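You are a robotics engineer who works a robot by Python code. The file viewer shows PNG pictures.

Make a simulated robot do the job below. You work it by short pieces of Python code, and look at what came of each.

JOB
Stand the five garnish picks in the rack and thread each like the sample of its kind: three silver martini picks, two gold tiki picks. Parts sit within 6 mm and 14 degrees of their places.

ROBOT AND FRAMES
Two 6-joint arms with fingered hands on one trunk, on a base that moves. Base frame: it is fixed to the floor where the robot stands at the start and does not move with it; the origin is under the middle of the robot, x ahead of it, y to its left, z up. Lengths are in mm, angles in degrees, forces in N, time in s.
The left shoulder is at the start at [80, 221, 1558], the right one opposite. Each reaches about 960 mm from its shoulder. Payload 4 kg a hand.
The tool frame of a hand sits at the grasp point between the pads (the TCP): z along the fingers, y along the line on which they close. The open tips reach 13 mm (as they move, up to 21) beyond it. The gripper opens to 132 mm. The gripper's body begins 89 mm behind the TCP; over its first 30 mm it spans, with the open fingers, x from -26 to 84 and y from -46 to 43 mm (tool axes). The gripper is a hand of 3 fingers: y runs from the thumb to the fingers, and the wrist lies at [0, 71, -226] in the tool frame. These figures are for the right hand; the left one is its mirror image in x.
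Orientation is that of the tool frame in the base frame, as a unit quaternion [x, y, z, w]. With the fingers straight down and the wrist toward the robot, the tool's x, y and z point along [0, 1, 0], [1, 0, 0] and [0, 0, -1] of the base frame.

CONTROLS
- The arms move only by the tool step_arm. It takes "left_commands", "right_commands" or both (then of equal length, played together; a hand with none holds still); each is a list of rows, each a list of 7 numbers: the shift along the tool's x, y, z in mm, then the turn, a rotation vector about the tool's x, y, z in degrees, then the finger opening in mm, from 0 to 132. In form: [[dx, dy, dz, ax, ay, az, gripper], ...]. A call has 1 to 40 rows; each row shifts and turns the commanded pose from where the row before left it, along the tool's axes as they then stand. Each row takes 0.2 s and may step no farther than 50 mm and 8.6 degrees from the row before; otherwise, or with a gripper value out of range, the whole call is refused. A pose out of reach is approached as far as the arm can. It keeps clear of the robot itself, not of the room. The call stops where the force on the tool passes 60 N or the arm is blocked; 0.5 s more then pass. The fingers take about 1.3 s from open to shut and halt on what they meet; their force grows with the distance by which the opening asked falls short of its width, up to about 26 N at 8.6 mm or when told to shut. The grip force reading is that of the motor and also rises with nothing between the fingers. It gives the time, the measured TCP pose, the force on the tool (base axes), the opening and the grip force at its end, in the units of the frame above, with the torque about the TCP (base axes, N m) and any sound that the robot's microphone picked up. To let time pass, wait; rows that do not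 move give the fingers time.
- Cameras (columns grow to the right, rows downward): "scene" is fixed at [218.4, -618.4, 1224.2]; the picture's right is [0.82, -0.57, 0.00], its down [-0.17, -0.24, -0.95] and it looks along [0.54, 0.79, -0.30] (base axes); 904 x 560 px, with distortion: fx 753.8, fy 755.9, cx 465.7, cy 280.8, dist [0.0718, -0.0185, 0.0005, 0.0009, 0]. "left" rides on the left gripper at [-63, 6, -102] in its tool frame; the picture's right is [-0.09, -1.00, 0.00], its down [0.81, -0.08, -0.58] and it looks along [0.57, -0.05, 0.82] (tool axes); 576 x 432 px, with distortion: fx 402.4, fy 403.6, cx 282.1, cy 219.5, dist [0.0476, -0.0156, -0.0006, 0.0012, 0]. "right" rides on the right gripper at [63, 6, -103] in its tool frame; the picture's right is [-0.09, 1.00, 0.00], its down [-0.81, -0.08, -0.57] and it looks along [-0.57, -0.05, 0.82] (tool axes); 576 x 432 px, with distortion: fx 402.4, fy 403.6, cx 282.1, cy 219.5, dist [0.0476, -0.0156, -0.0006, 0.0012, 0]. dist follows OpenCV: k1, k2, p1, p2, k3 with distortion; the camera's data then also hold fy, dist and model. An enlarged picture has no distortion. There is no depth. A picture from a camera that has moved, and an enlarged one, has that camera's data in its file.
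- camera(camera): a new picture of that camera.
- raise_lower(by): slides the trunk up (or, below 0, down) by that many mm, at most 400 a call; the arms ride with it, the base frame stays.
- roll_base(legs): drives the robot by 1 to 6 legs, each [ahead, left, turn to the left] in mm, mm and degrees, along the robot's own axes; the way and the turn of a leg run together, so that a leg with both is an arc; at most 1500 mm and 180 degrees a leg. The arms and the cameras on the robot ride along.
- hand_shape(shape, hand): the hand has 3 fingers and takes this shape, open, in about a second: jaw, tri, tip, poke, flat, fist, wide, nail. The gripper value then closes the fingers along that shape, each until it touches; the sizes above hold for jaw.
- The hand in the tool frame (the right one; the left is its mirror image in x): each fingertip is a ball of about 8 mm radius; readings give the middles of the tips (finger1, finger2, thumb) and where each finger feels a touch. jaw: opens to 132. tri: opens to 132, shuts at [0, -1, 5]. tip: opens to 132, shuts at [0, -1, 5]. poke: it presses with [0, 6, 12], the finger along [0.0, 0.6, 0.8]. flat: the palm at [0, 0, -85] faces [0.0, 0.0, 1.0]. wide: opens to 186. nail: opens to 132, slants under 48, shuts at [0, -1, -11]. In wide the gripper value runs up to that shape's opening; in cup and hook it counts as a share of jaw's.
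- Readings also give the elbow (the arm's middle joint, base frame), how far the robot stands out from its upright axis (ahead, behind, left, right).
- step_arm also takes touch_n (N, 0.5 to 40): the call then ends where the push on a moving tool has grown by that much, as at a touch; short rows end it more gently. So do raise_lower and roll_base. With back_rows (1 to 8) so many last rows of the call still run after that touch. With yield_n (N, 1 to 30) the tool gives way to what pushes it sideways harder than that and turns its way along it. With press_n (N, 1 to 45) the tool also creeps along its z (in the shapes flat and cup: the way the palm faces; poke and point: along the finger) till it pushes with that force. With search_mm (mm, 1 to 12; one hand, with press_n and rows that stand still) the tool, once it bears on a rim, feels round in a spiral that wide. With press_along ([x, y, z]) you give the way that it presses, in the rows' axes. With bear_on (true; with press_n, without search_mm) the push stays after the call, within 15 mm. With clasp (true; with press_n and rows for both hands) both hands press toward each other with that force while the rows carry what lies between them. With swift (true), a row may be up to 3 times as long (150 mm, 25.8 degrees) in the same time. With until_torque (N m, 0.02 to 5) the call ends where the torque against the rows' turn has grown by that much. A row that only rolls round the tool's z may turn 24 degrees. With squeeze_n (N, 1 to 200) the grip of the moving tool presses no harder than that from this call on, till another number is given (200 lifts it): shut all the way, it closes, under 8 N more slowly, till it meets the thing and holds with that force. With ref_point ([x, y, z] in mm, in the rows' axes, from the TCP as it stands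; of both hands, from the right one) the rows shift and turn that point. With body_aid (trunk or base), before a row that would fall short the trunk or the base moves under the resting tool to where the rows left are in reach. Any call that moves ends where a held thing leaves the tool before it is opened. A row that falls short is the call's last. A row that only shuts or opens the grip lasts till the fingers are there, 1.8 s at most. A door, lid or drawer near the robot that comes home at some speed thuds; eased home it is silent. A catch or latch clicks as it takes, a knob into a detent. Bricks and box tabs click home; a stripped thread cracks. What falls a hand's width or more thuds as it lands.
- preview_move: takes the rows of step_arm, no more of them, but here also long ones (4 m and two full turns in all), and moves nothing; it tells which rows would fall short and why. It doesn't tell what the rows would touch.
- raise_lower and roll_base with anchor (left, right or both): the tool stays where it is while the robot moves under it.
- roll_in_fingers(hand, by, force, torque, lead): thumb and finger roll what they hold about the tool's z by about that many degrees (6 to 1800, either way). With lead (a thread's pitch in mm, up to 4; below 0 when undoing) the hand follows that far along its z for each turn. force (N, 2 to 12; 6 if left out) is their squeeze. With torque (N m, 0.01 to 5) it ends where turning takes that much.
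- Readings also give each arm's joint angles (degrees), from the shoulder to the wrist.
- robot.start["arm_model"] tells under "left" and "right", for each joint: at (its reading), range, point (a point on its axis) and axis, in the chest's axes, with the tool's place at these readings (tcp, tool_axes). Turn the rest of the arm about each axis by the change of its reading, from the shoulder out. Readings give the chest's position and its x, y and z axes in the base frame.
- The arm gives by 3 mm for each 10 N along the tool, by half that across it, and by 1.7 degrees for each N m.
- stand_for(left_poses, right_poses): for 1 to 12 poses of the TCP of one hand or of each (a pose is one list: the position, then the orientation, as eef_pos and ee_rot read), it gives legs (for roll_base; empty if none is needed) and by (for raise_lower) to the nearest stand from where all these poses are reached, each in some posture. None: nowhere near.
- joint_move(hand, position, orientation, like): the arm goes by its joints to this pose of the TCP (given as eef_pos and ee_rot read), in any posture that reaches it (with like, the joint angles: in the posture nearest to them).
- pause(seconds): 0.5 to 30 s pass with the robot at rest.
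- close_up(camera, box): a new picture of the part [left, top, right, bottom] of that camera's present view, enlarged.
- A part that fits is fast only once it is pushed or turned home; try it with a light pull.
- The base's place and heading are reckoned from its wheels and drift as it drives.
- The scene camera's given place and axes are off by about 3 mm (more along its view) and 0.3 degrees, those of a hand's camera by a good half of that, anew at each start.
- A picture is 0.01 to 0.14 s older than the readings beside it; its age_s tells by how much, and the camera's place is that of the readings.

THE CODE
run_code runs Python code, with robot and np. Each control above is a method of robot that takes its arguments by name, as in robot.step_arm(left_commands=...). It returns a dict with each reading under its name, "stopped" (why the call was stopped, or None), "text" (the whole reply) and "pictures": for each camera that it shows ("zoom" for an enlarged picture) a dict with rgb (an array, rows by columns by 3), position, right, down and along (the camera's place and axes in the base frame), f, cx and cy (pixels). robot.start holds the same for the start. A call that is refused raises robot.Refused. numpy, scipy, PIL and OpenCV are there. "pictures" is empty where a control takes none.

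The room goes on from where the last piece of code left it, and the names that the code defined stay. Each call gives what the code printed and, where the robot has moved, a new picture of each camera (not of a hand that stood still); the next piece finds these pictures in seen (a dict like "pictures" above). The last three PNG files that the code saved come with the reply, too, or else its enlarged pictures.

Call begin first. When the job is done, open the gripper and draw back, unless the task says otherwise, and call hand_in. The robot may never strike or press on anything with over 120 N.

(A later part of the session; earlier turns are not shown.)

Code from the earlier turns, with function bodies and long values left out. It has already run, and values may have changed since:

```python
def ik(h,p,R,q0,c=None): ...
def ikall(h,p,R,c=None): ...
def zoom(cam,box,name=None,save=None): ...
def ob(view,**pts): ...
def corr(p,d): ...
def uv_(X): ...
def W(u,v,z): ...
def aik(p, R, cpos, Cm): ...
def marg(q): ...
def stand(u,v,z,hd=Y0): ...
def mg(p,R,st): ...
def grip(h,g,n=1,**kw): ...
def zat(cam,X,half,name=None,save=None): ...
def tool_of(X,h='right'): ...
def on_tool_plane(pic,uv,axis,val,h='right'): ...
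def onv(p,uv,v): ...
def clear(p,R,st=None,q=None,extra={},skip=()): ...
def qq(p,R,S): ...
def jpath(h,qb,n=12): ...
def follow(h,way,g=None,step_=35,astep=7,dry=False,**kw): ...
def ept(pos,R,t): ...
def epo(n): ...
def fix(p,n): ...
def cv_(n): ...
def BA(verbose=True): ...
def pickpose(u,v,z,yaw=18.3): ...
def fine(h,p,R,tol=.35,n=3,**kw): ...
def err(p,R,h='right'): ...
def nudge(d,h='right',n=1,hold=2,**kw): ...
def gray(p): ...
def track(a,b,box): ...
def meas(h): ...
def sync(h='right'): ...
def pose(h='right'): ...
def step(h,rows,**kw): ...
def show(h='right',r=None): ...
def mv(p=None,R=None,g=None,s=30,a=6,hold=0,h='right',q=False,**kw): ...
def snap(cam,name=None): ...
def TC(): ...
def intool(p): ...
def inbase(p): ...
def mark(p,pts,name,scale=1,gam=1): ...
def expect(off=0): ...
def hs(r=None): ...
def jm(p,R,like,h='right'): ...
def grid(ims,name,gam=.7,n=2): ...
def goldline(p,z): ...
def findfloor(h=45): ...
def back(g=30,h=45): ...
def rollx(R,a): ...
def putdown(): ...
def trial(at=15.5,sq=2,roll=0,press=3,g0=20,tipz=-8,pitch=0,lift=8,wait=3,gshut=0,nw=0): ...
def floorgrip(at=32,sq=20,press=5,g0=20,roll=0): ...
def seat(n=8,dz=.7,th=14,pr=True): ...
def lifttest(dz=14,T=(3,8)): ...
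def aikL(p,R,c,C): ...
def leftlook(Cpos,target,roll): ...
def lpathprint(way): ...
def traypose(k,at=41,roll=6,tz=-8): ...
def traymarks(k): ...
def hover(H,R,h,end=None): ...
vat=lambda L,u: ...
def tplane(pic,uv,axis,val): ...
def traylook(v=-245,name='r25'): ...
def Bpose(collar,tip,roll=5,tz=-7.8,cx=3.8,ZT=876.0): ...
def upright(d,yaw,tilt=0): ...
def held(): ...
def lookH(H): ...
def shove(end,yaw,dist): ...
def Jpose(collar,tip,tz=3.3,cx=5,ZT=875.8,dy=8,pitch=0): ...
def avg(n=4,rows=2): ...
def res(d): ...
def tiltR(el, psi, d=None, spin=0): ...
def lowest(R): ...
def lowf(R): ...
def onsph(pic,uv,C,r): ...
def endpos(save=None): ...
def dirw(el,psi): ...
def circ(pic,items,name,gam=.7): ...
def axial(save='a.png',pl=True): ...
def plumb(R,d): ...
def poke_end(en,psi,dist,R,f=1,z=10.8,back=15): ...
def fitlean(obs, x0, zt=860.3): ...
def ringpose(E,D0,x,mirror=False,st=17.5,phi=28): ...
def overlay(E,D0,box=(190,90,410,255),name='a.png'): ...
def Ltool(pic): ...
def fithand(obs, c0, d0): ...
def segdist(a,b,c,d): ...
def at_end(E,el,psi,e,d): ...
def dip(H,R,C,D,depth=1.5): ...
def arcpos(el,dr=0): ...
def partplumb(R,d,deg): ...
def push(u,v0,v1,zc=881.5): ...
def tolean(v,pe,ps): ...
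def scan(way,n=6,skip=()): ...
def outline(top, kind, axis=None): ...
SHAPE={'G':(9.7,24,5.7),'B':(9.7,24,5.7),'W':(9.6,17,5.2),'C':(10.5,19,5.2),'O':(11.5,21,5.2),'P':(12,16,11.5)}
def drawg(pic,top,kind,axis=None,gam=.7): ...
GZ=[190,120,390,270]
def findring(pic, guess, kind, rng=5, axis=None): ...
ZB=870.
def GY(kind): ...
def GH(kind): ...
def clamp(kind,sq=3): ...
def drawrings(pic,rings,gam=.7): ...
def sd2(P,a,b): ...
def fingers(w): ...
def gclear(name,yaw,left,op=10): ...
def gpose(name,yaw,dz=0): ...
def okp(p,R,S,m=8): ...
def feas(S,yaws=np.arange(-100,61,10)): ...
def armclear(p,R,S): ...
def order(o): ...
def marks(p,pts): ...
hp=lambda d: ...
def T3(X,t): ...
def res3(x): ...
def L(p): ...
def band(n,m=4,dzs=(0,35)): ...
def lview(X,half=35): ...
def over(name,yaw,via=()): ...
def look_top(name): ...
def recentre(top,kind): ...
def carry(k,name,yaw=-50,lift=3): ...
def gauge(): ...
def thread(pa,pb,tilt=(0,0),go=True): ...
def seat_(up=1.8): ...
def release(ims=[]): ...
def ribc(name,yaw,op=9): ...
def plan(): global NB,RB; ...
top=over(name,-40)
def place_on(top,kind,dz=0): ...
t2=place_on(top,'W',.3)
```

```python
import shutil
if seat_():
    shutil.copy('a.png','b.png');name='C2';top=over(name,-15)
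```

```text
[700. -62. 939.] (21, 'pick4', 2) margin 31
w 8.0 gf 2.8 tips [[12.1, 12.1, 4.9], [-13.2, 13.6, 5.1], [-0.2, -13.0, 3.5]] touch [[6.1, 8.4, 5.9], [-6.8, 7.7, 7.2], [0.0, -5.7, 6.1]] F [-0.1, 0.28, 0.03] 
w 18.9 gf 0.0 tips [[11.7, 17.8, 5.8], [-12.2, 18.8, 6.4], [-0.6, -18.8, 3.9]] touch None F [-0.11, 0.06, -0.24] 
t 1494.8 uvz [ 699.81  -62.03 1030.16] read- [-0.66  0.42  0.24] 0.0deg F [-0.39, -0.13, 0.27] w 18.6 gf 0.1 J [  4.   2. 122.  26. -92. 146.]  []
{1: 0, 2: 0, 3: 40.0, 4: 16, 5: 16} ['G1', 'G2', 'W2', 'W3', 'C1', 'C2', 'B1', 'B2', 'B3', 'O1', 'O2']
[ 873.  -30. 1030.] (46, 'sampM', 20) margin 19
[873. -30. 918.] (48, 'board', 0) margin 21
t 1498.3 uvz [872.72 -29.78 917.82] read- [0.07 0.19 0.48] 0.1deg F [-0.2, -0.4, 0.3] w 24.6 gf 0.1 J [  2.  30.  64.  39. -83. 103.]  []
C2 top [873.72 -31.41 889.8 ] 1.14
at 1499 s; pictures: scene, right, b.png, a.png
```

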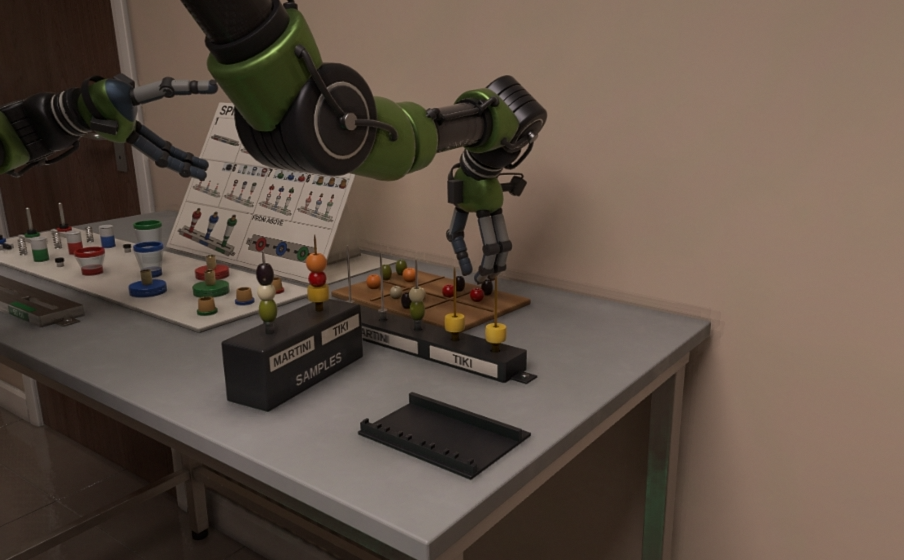

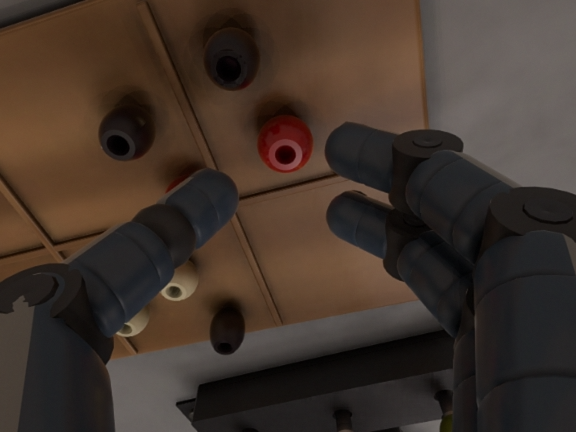

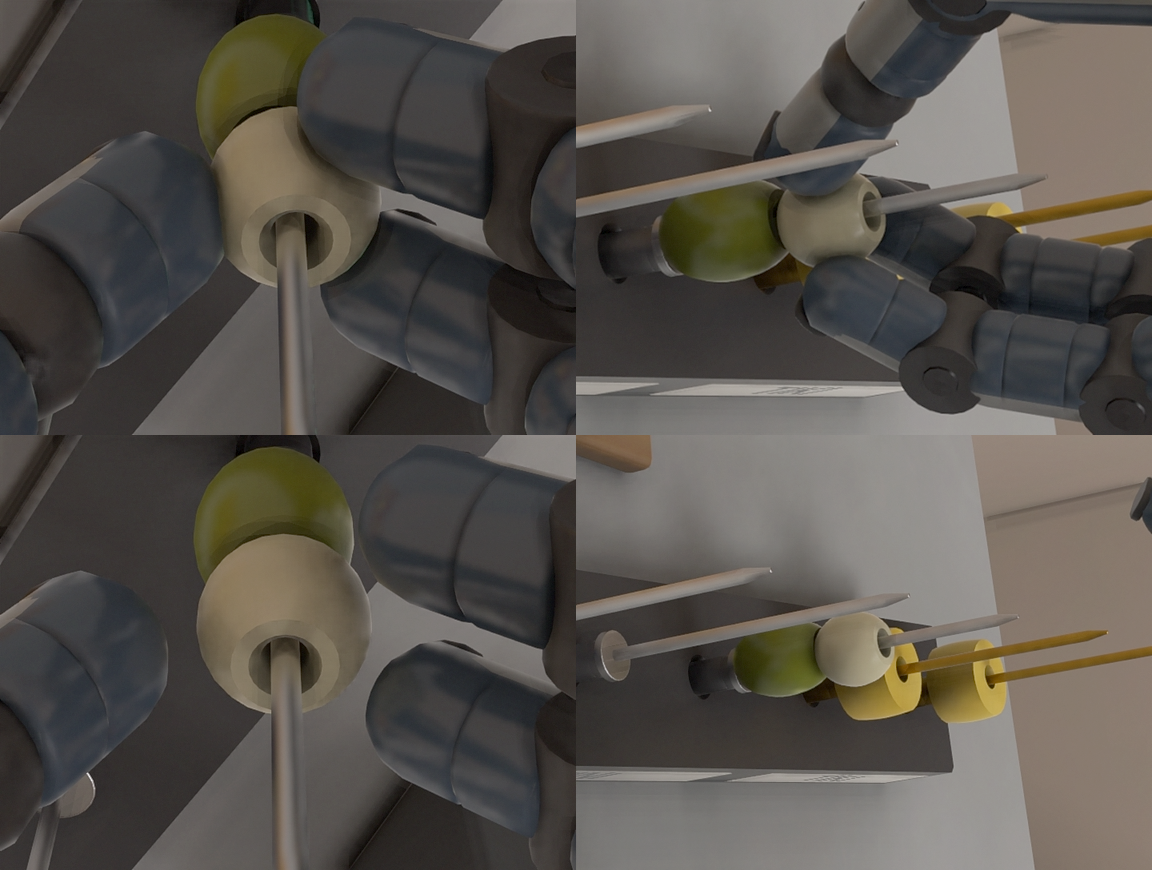

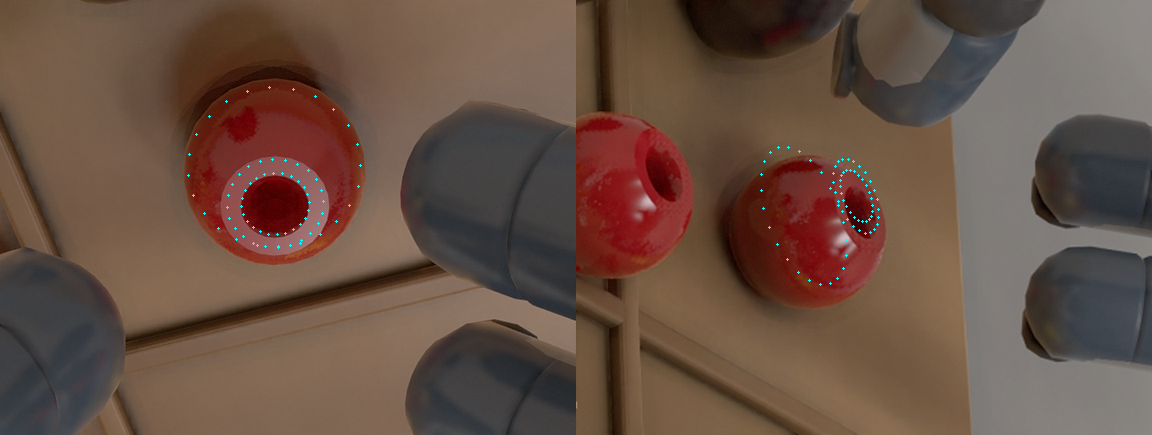

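```python
SHAPE['C']=(10.3,17.8,5.9)
t2=place_on(top,'C',.3);show()
if t2 is not None: print(clamp('C'))
```

```text
recentre [ 0.2 -0.7  0. ] 1.5
recentre [-0.4 -0.4 -0. ] 1.48
t 1504.3 uvz [874.55 -29.07 886.15] read- [ 0.58 -0.78  0.95] 0.2deg F [-0.37, -0.1, 0.43] w 24.6 gf 0.0 J [  2.  30.  57.  39. -78.  99.]  []
w 13.1 gf 3.4 tips [[12.3, 13.2, 5.1], [-12.9, 14.9, 4.7], [0.1, -14.7, 4.8]] touch [[8.4, 7.3, 6.1], [-5.8, 11.4, 5.8], [-0.7, -7.3, 4.7]] F [0.13, 0.25, 0.17] 
w 13.1 gf 2.4 tips [[12.3, 13.2, 5.1], [-12.9, 14.9, 4.7], [0.1, -14.7, 4.8]] touch [[7.8, 7.4, 5.7], [-6.0, 11.1, 6.2], [-1.1, -8.4, 5.2]] F [-0.2, 0.24, 0.24] 
w 13.1 gf 2.7 tips [[12.3, 13.2, 5.1], [-12.9, 14.9, 4.7], [0.1, -14.7, 4.8]] touch [[8.3, 6.9, 5.4], [-5.9, 11.0, 5.5], [-0.8, -8.5, 4.3]] F [0.03, 0.18, 0.03] 
True
at 1510 s; pictures: scene, right, a.png
```

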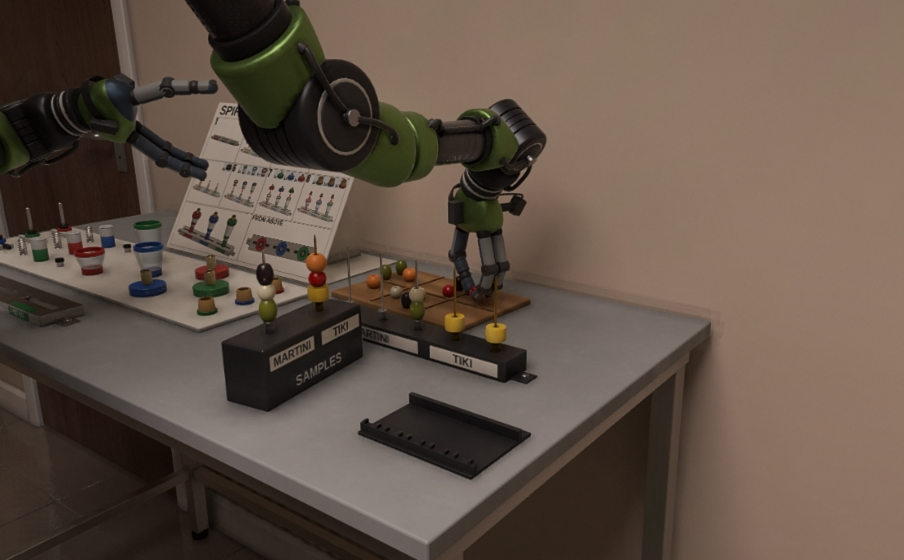

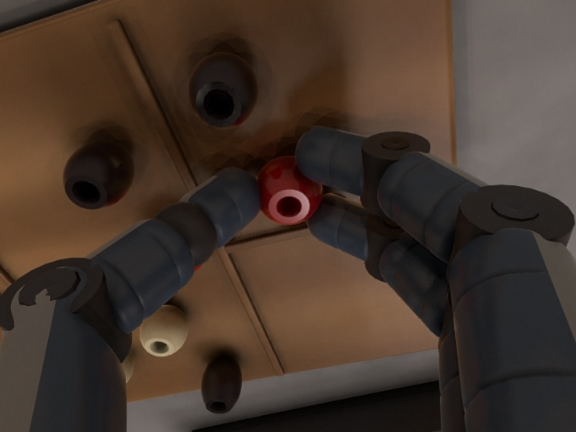

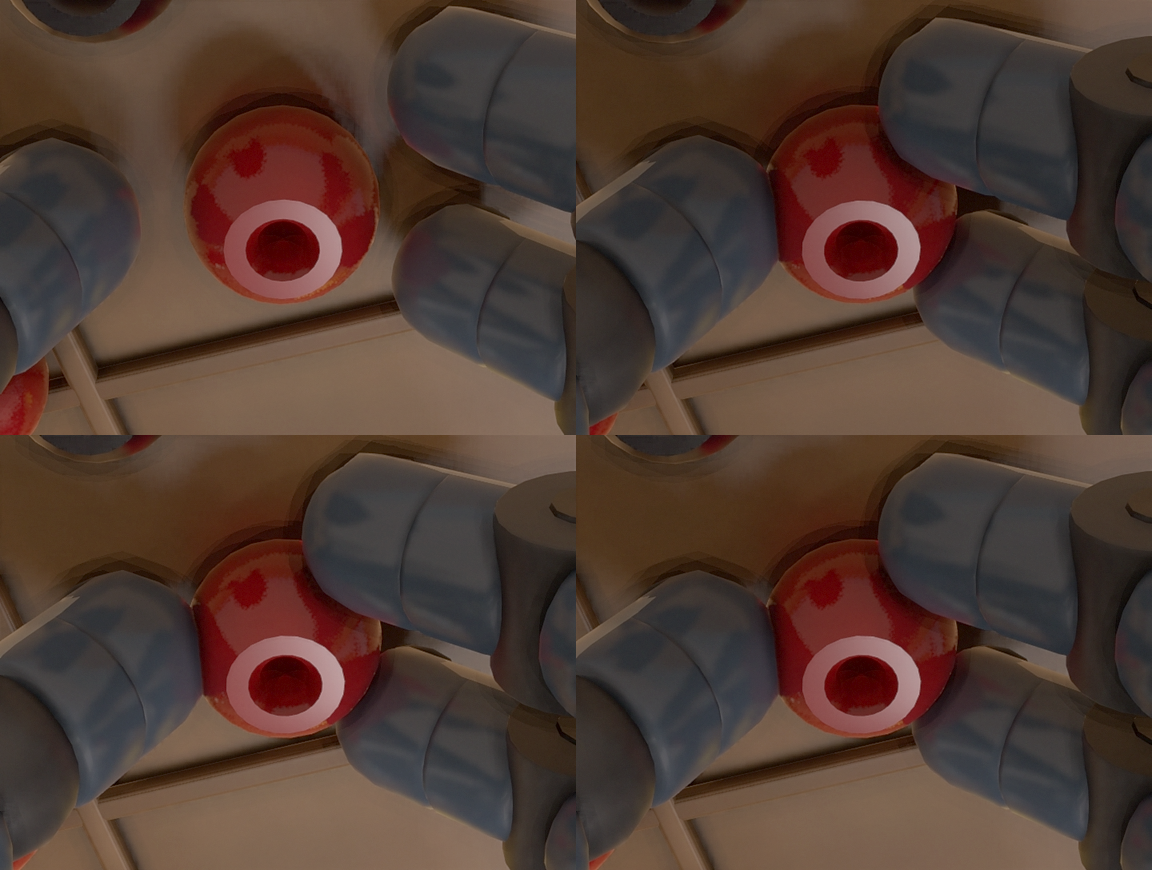

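```python
carry(5,'C2',yaw=-55)
```

```text
in tool [ 0.1  1.8 -3.8] 1.48
[875. -29. 944.] (28, 'board', 1) margin 29
[ 875.  -29. 1028.] (52, 'sampM', 20) margin 22
[ 700. -187. 1028.] (46, 'sampM', 20) margin 19
t 1517.9 uvz [ 700.19 -187.29 1027.78] read- [-0.42 -0.69 -0.28] 0.2deg F [-0.3, -0.6, 0.3] w 13.2 gf 3.3 J [ 22.   5. 118.  33. -97. 136.]  []
w 13.2 gf 3.2 tips [[12.3, 13.2, 5.1], [-12.9, 14.9, 4.7], [0.1, -14.7, 4.8]] touch [[6.9, 8.2, 6.7], [-5.9, 10.7, 5.5], [-1.1, -8.0, 5.2]] F [-0.09, -0.08, -0.18] 
ring px [287.  301.9] tip px [276.8 127.2]
ring px [445.8 193.7] tip px [127.9 229.4]
top in tool [-0.6  3.3 -3.5] [1.4 1.4] 1.29 1.01
at 1519 s; pictures: scene, right, a.png
```

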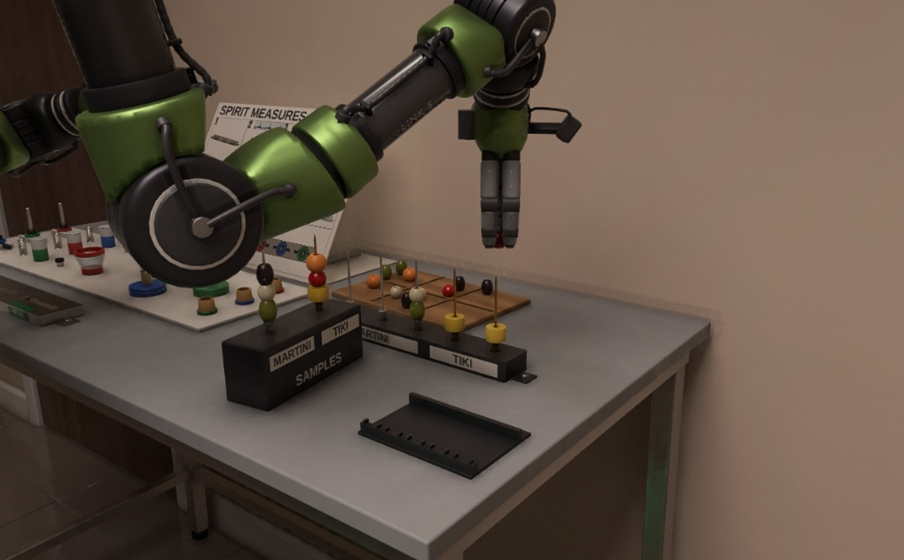

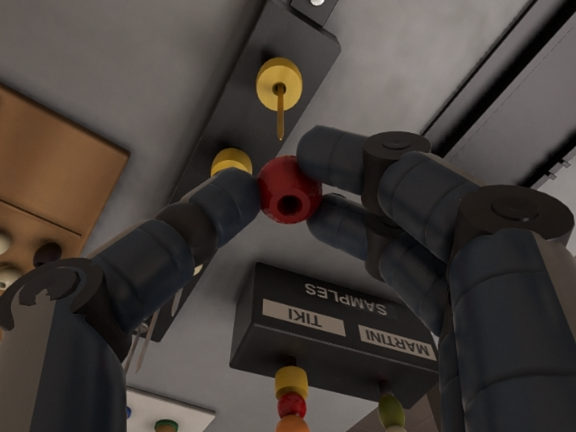

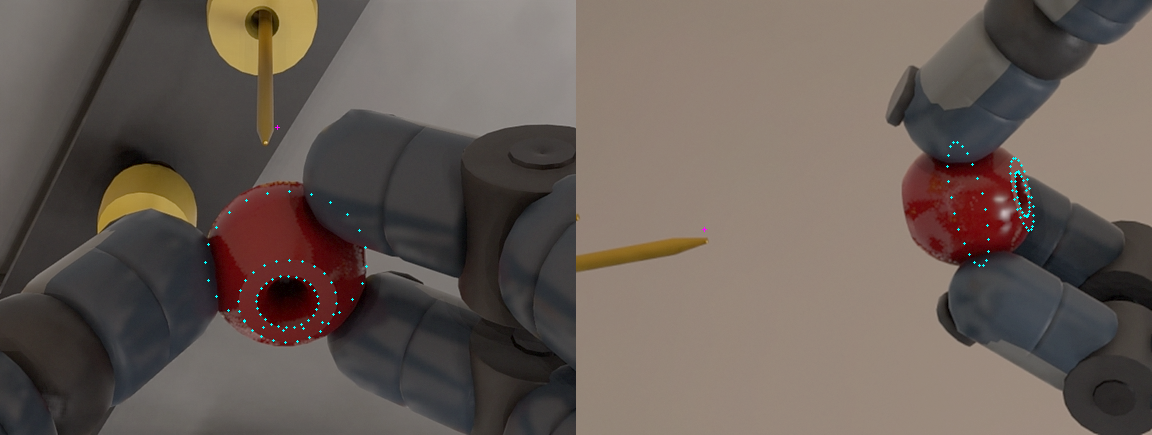

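```python
thread((266,143),(131,240))
```

```text
point [ 698.1 -185.1  978.9] [1.3 1.3] shift [  1.    3.5 -52.4] gap 34.6
w 13.2 gf 2.3 tips [[12.3, 13.2, 5.1], [-12.9, 14.9, 4.7], [0.1, -14.7, 4.8]] touch [[7.7, 8.3, 5.6], [-5.7, 10.9, 5.7], [-1.1, -6.8, 5.1]] F [0.19, 0.21, -0.54] 
w 13.2 gf 3.2 tips [[12.3, 13.2, 5.1], [-12.9, 14.9, 4.7], [0.1, -14.7, 4.8]] touch [[7.1, 7.9, 6.0], [-6.2, 10.5, 6.0], [-0.6, -6.5, 5.2]] F [-0.29, -0.08, 0.23] 
t 1525.6 uvz [ 701.09 -184.15  966.31] read- [-0.86 -0.29 -0.61] 0.1deg F [-0.29, -0.08, 0.23] w 13.2 gf 3.2 J [ 22.   1. 112.  32. -88. 130.]  []
at 1526 s; pictures: scene, right, a.png
```

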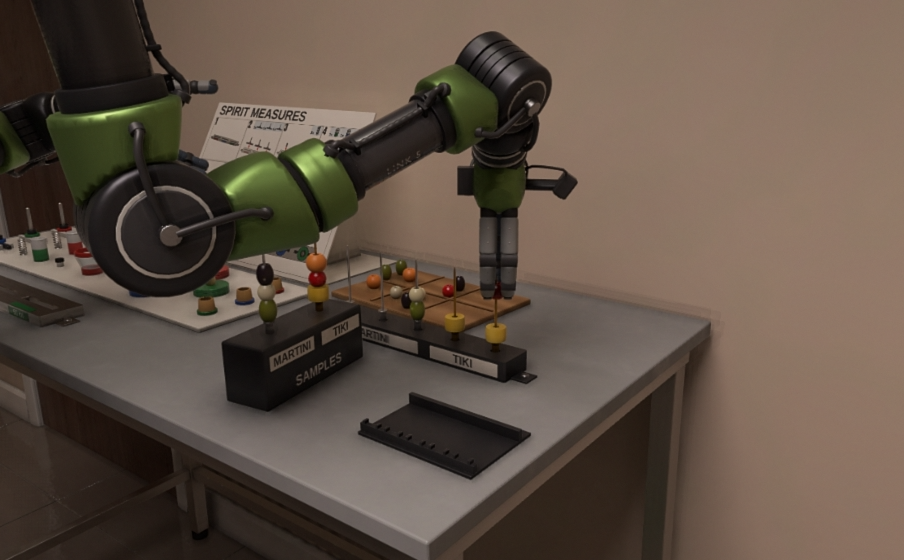

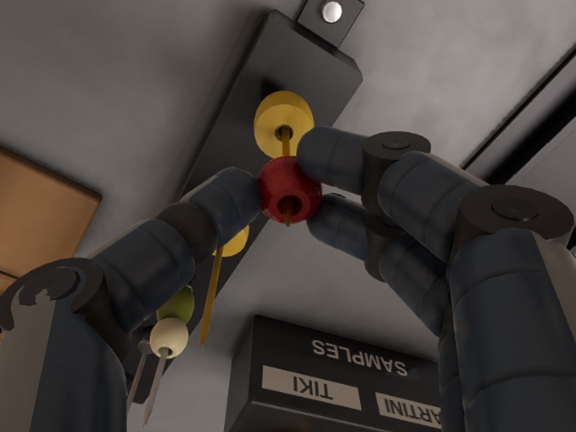

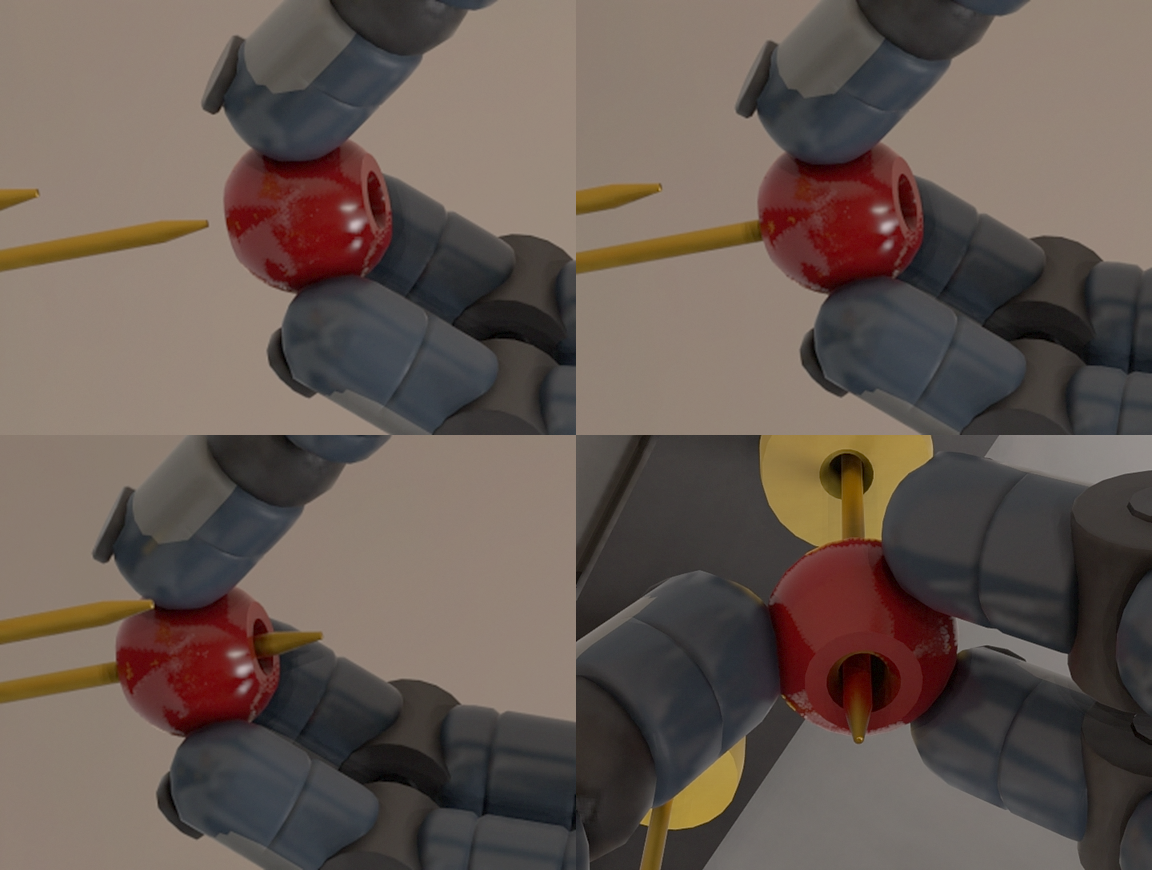

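```python
if seat_():
    shutil.copy('a.png','b.png');name='C1';top=over(name,-5)
```

```text
[ 701. -184.  933.] (33, 'pick4', 7) margin 29
w 13.2 gf 3.2 tips [[12.3, 13.2, 5.1], [-12.9, 14.9, 4.7], [0.1, -14.7, 4.8]] touch [[6.7, 7.6, 6.7], [-5.6, 11.0, 6.2], [-1.1, -7.4, 4.5]] F [-0.33, -0.24, 0.25] 
w 25.8 gf 0.0 tips [[12.6, 21.6, 5.2], [-12.1, 21.1, 4.4], [0.2, -22.3, 4.7]] touch None F [-0.14, -0.13, 0.0] 
t 1532.4 uvz [ 700.24 -183.84 1029.72] read- [-0.89  0.86 -0.42] 0.1deg F [-0.45, -0.05, 0.23] w 25.9 gf 0.1 J [ 22.   5. 119.  32. -97. 136.]  []
{1: 0, 2: 0, 3: 40.0, 4: 16, 5: 33.8} ['G1', 'G2', 'W2', 'W3', 'C1', 'B1', 'B2', 'B3', 'O1', 'O2']
[ 863.   14. 1030.] (49, 'sampM', 20) margin 16
[863.  14. 918.] (48, 'board', 0) margin 18
t 1536.7 uvz [863.53  14.32 917.1 ] read- [ 0.86  0.21 -0.6 ] 0.1deg F [-0.8, -0.1, -0.3] w 27.7 gf 0.1 J [ -2.  30.  62.  40. -86.  98.]  []
C1 top [863.76  13.82 889.8 ] 1.5
at 1538 s; pictures: scene, right, b.png, a.png
```

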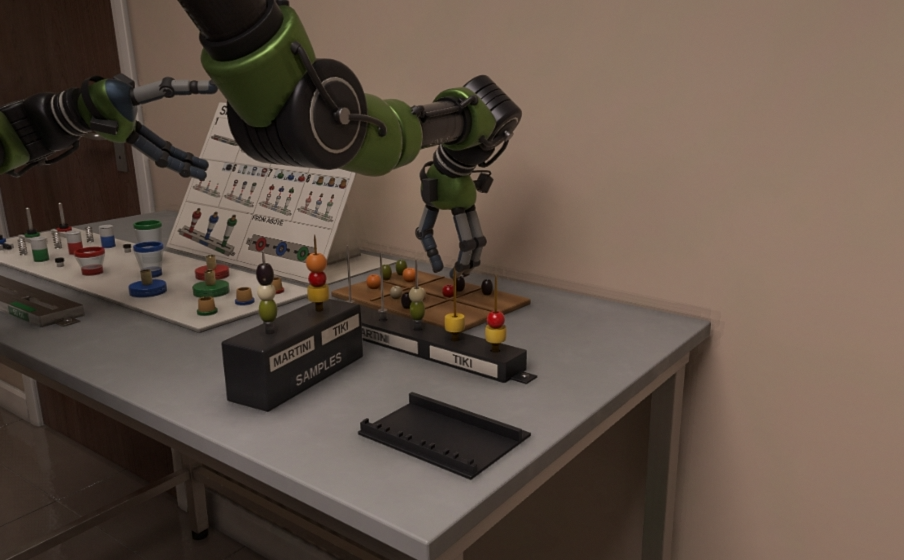

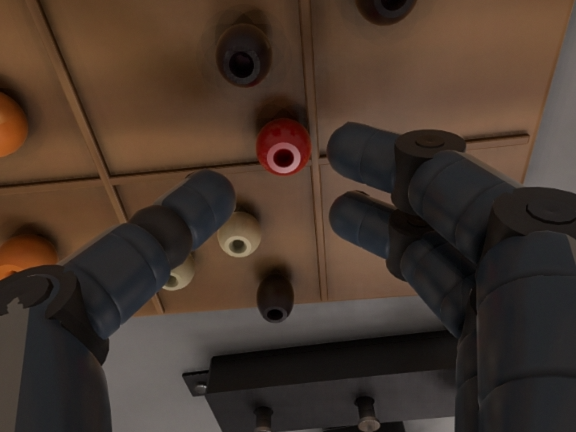

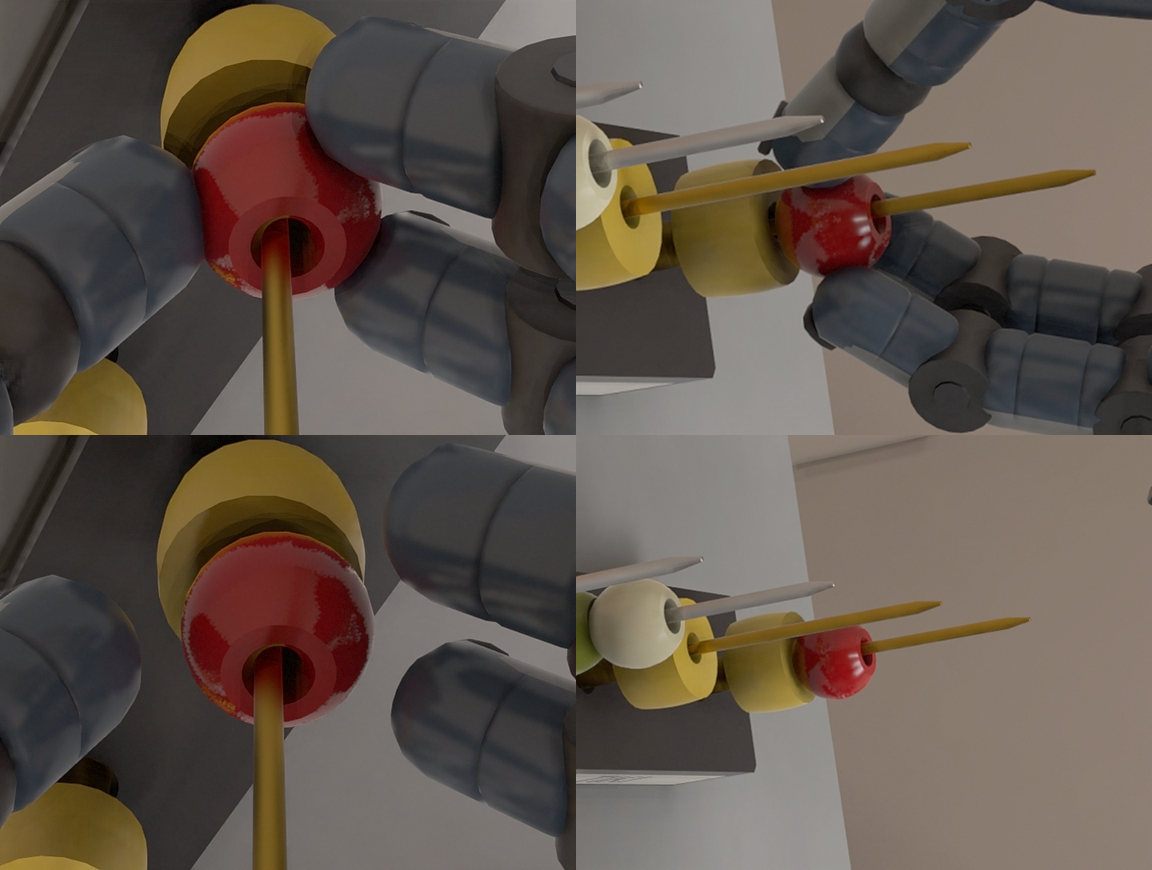

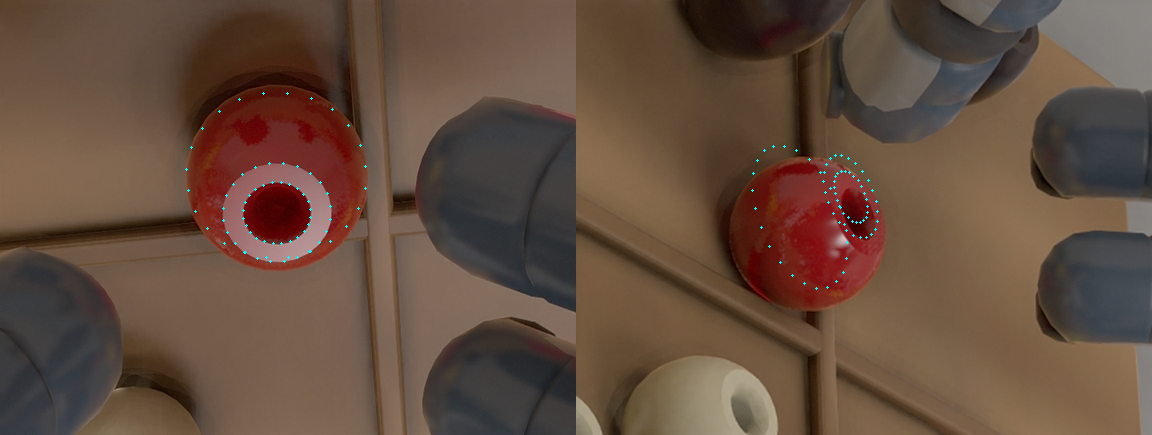

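```python
t2=place_on(top,'C',2.6);show()
if t2 is not None: print(clamp('C'))
```

```text
recentre [1.1 0.3 0. ] 1.5
recentre [ 0.3 -0.7  0. ] 1.5
t 1543.0 uvz [865.    15.45 888.25] read- [-0.39 -1.2   0.45] 0.1deg F [0.18, -0.11, 0.23] w 27.7 gf 0.0 J [ -2.  31.  56.  40. -82.  95.]  []
w 11.3 gf 3.3 tips [[12.6, 7.6, 4.0], [-12.0, 14.9, 5.2], [-0.4, -14.4, 2.5]] touch [[6.5, 4.1, 5.9], [-9.1, 9.6, 6.2], [-2.9, -8.3, 5.3]] F [0.37, 0.19, 0.14] 
w 11.5 gf 3.2 tips [[12.6, 7.6, 4.0], [-12.0, 14.9, 5.2], [-0.4, -14.4, 2.5]] touch [[4.9, 5.1, 5.7], [-9.0, 9.3, 5.8], [-2.5, -8.3, 4.3]] F [-0.17, -0.25, 0.4] 
w 9.1 gf 3.1 tips [[12.2, 7.4, 5.5], [-12.0, 14.9, 5.2], [0.3, -14.7, 4.0]] touch [[4.0, 4.6, 6.4], [-9.2, 9.1, 6.8], [-2.3, -8.2, 4.7]] F [0.03, 0.04, -0.04] 
True
at 1549 s; pictures: scene, right, a.png
```

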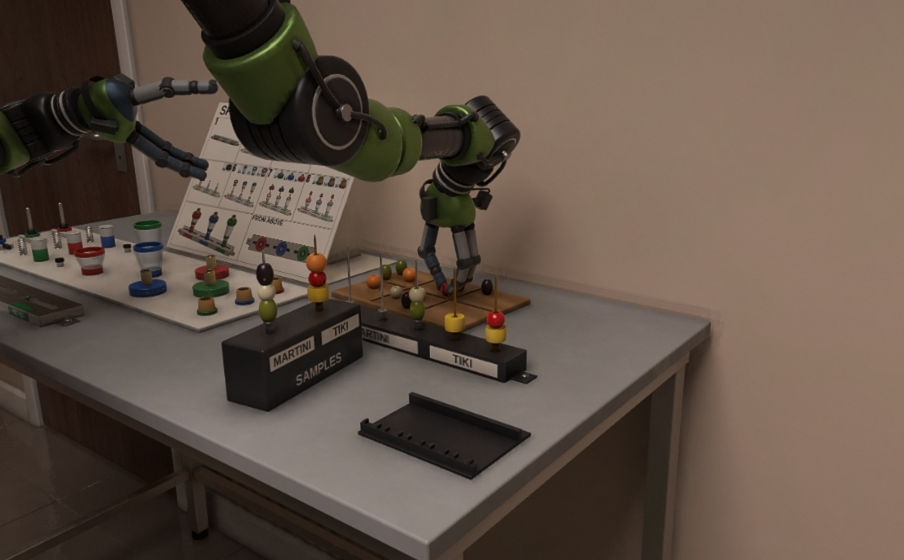

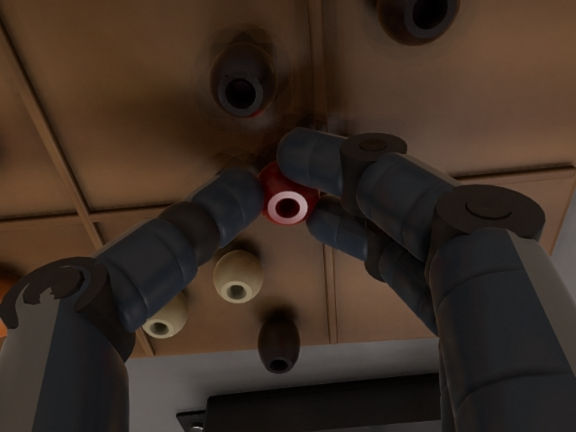

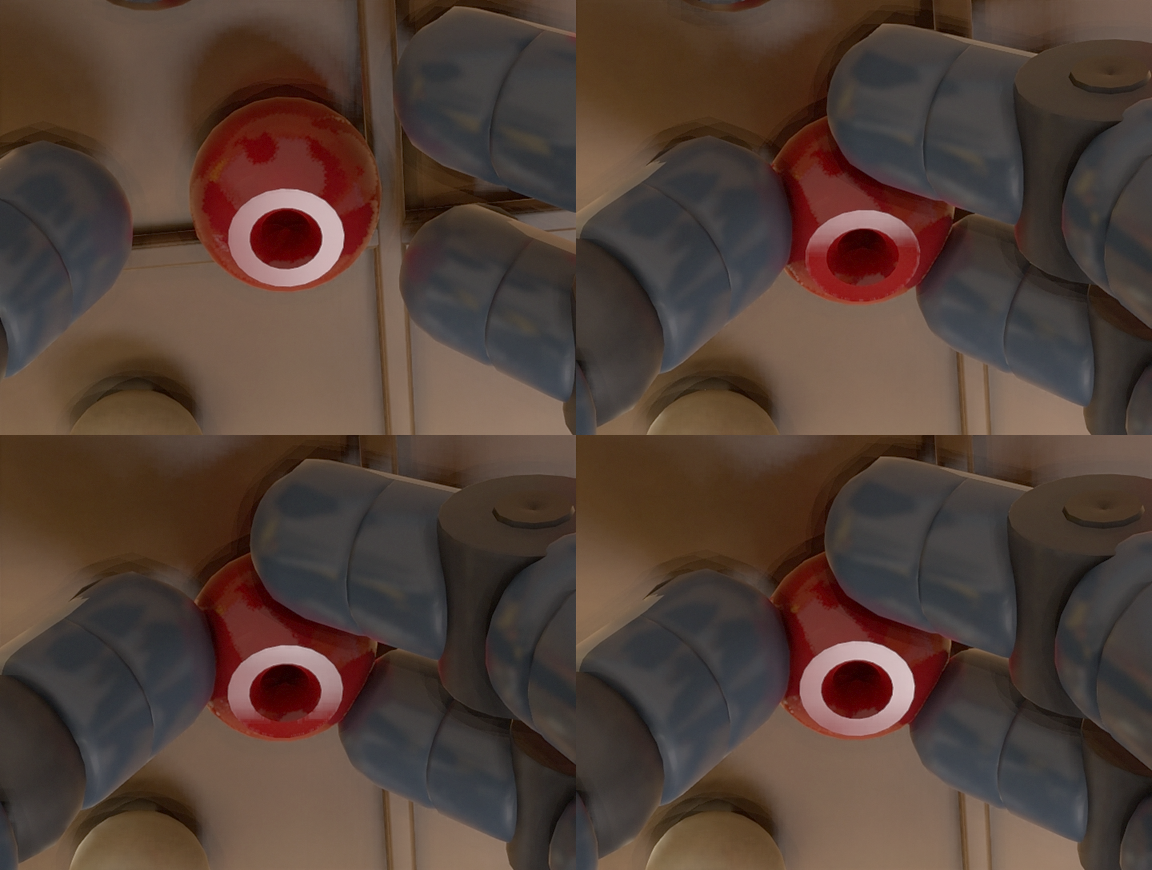

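```python
P,R=pose();Z=inbase(zoom('right',GZ));g0=P+R@[-2,1.5,0];g0[2]=892.8;g,sc=findring(Z,g0,'C',4);print(uv_(g),sc)
nudge([0,0,4],n=1,hold=0);d=W(869,-36,0)-g;d[2]=0
nudge(W(0,uv_(d)[1]*.8,0),n=5,hold=0);nudge(d-W(0,uv_(d)[1]*.8,0),n=2,hold=1);hs();ims=[zoom('right',GZ)['rgb']]
r=nudge([0,0,-7.3],n=5,hold=2,touch_n=1.2);hs();ims.append(zoom('right',GZ)['rgb']);ims.append(lview(W(869,-36,882),25)['rgb']);grid(ims,'a.png');show()
```

```text
[863.05  14.56 892.8 ] 1.5
w 8.9 gf 3.2 tips [[12.1, 8.4, 5.2], [-12.1, 14.9, 5.2], [0.3, -14.7, 4.0]] touch [[5.4, 4.4, 7.3], [-9.0, 8.3, 5.7], [-2.6, -7.9, 5.3]] F None 
w 8.9 gf 3.5 tips [[12.1, 7.1, 4.5], [-12.1, 14.9, 5.2], [0.3, -14.7, 4.0]] touch [[4.3, 5.7, 6.2], [-8.3, 9.1, 5.5], [-2.7, -8.2, 5.1]] F [-0.12, 0.28, 1.26] stopped in row 7 (right hand): the force on the tool changed by as much as was asked; the commanded pose now lies on the row's line, as far along as the tool got
t 1554.3 uvz [871.43 -35.46 889.1 ] read- [0. 0. 0.] 0.0deg F [-0.12, 0.28, 1.26] w 8.9 gf 3.5 J [  3.  32.  54.  40. -85.  91.] STOP stopped in row 7 (right hand): the force on the tool changed by as much as was asked; the commanded pose now lies on the row's line, as far along as the tool got []
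at 1554 s; pictures: scene, right, a.png
```

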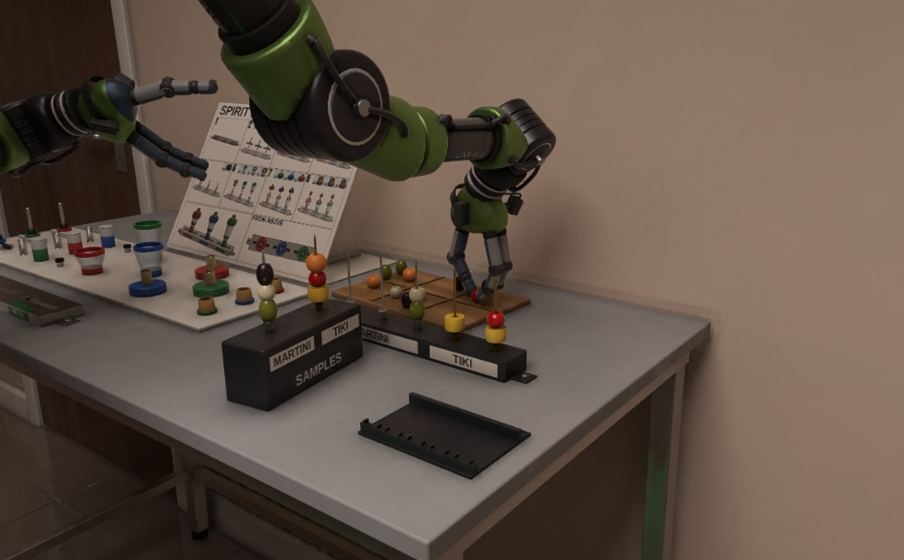

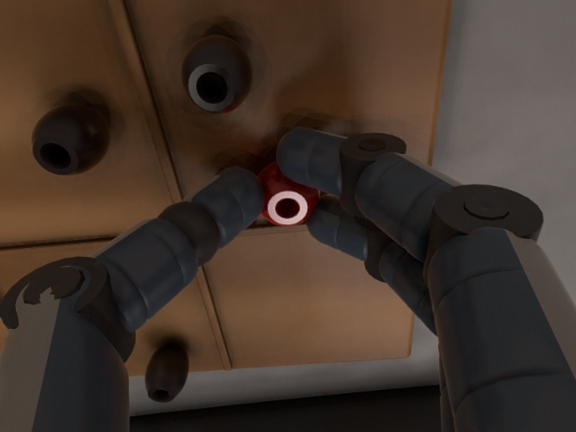

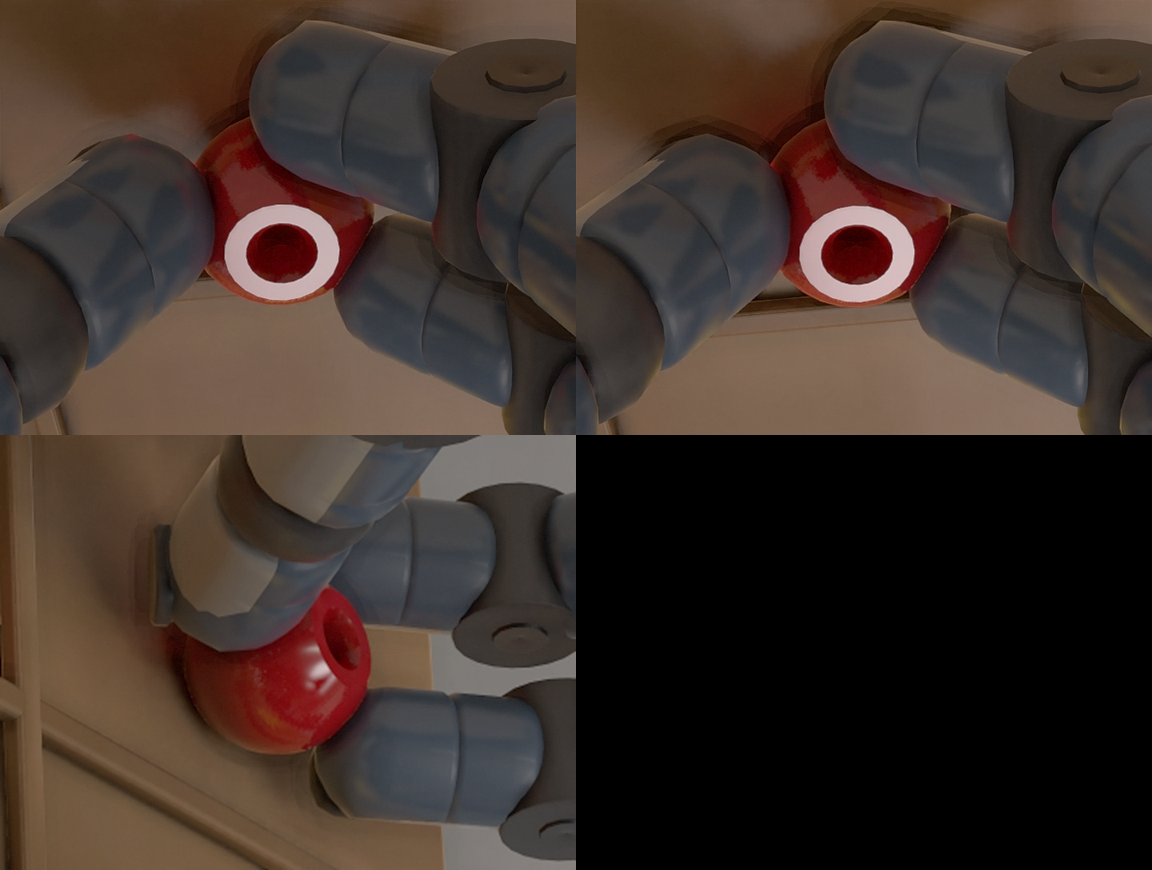

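```python
step('right',[[0,0,0,0,0,0,17]]*3);step('right',[[0,0,0,0,0,0,25]]*3);hs();ims=[zoom('right',GZ)['rgb']]
P,R=pose();top=P+R@[-2.5,1.5,0];top[2]=889.8;top=recentre(top,'C');ims.append(zoom('right',GZ)['rgb'])
P,R=pose();r=mv([P[0],P[1],885.8],R,s=2,hold=3,touch_n=1.5,q=True);hs();top=recentre(top,'C');ims.append(zoom('right',GZ)['rgb']);ims.append(lview(top,25)['rgb']);grid(ims,'a.png');show();print(uv_(top))
```

```text
w 24.8 gf 0.0 tips [[11.4, 20.2, 5.5], [-12.2, 19.7, 5.1], [-0.5, -21.6, 3.5]] touch None F [-0.02, -0.04, -0.17] 
recentre [-2.9 -0.6 -0. ] 1.5
w 24.8 gf 0.0 tips [[11.4, 20.2, 5.5], [-12.2, 19.7, 5.1], [-0.5, -21.6, 3.5]] touch None F [0.31, 0.32, -0.54] 
recentre [ 0.4 -0.   0. ] 1.5
t 1559.7 uvz [868.69 -34.78 885.41] read- [-0.17 -0.23 -1.01] 0.0deg F [-0.05, 0.13, -0.52] w 24.8 gf 0.0 J [  3.  32.  54.  40. -84.  90.]  []
[868.57 -36.48 889.8 ]
at 1560 s; pictures: scene, right, a.png
```

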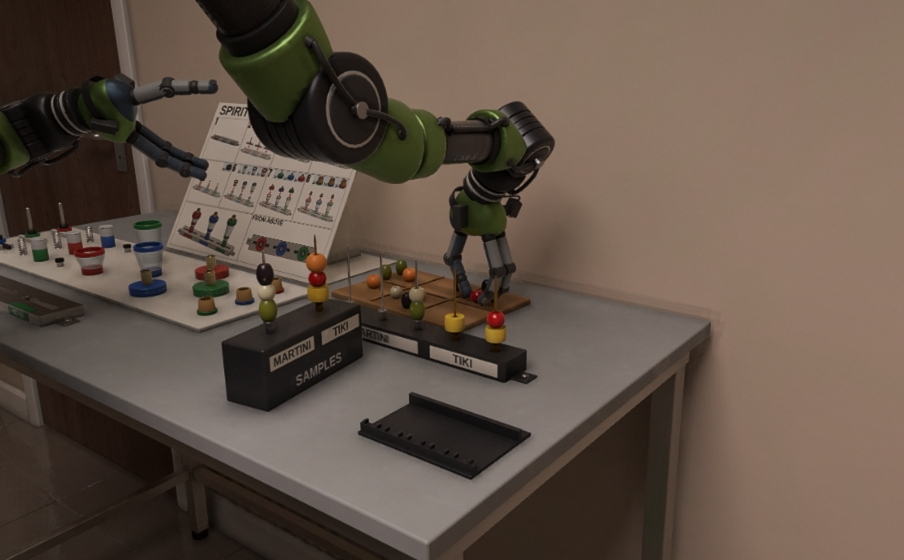

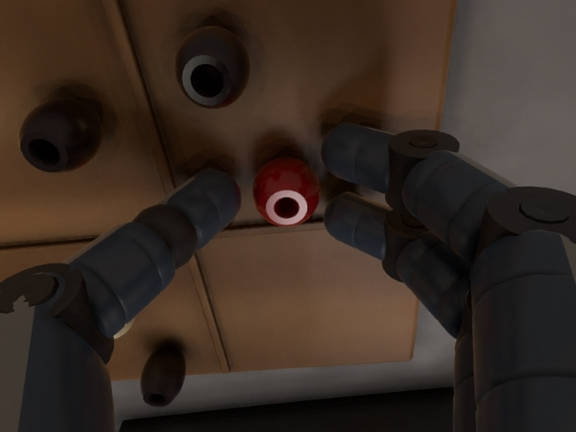

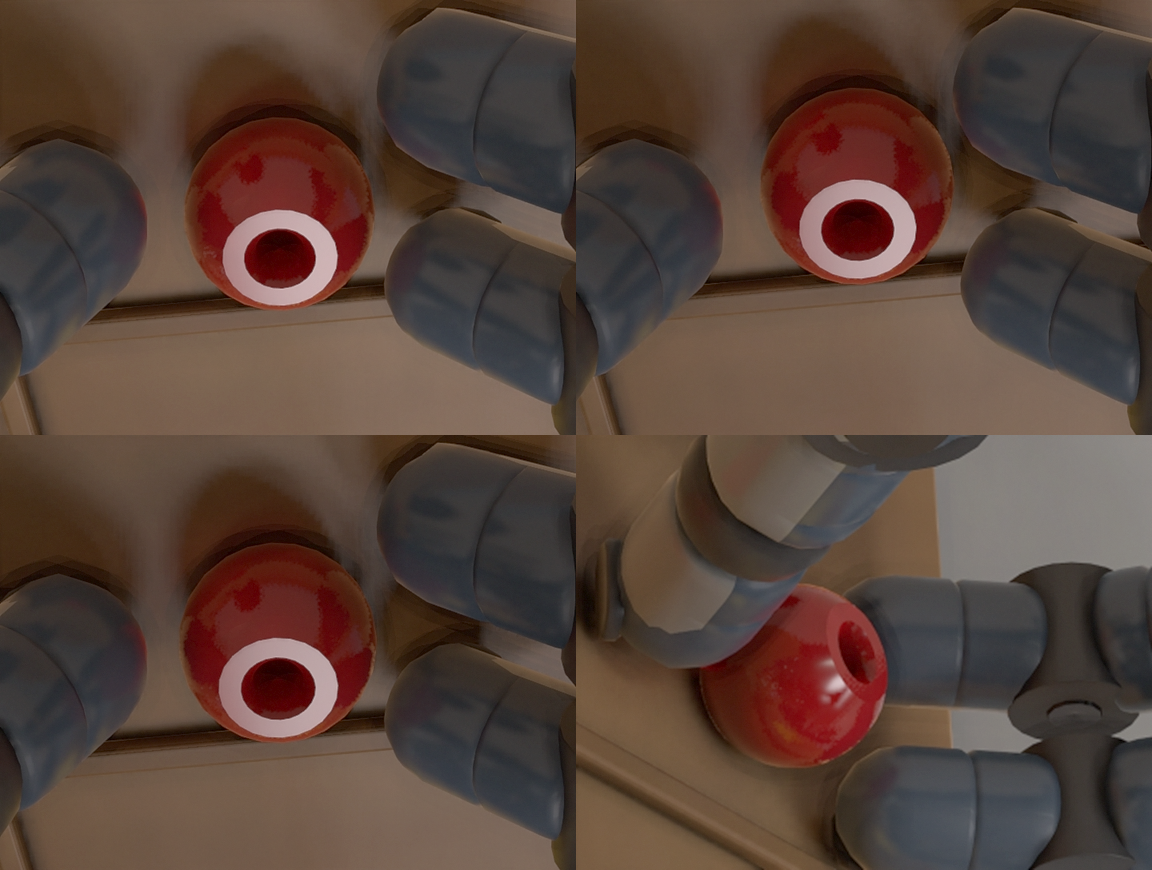

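```python
P,R=pose();nudge(R@[-.4,-.3,0],hold=2);print(clamp('C'))
```

```text
w 11.5 gf 2.7 tips [[11.9, 12.4, 4.9], [-12.7, 15.0, 6.3], [-0.8, -15.0, 4.0]] touch [[5.6, 9.7, 6.3], [-9.1, 10.3, 6.9], [-0.1, -8.4, 5.8]] F [0.26, 0.3, 0.14] 
w 11.6 gf 2.7 tips [[11.9, 12.4, 4.9], [-12.7, 15.0, 6.3], [-0.8, -15.0, 4.0]] touch [[6.0, 9.8, 5.8], [-9.6, 9.5, 7.5], [-0.1, -7.9, 6.4]] F [-0.02, 0.69, -0.37] 
w 11.3 gf 3.1 tips [[12.0, 14.3, 4.5], [-12.7, 15.0, 6.3], [-0.8, -15.0, 4.0]] touch [[5.7, 11.2, 7.6], [-8.2, 10.5, 7.0], [-0.2, -7.2, 5.9]] F [0.12, -0.15, -0.32] 
True
at 1566 s; pictures: scene, right, a.png
```

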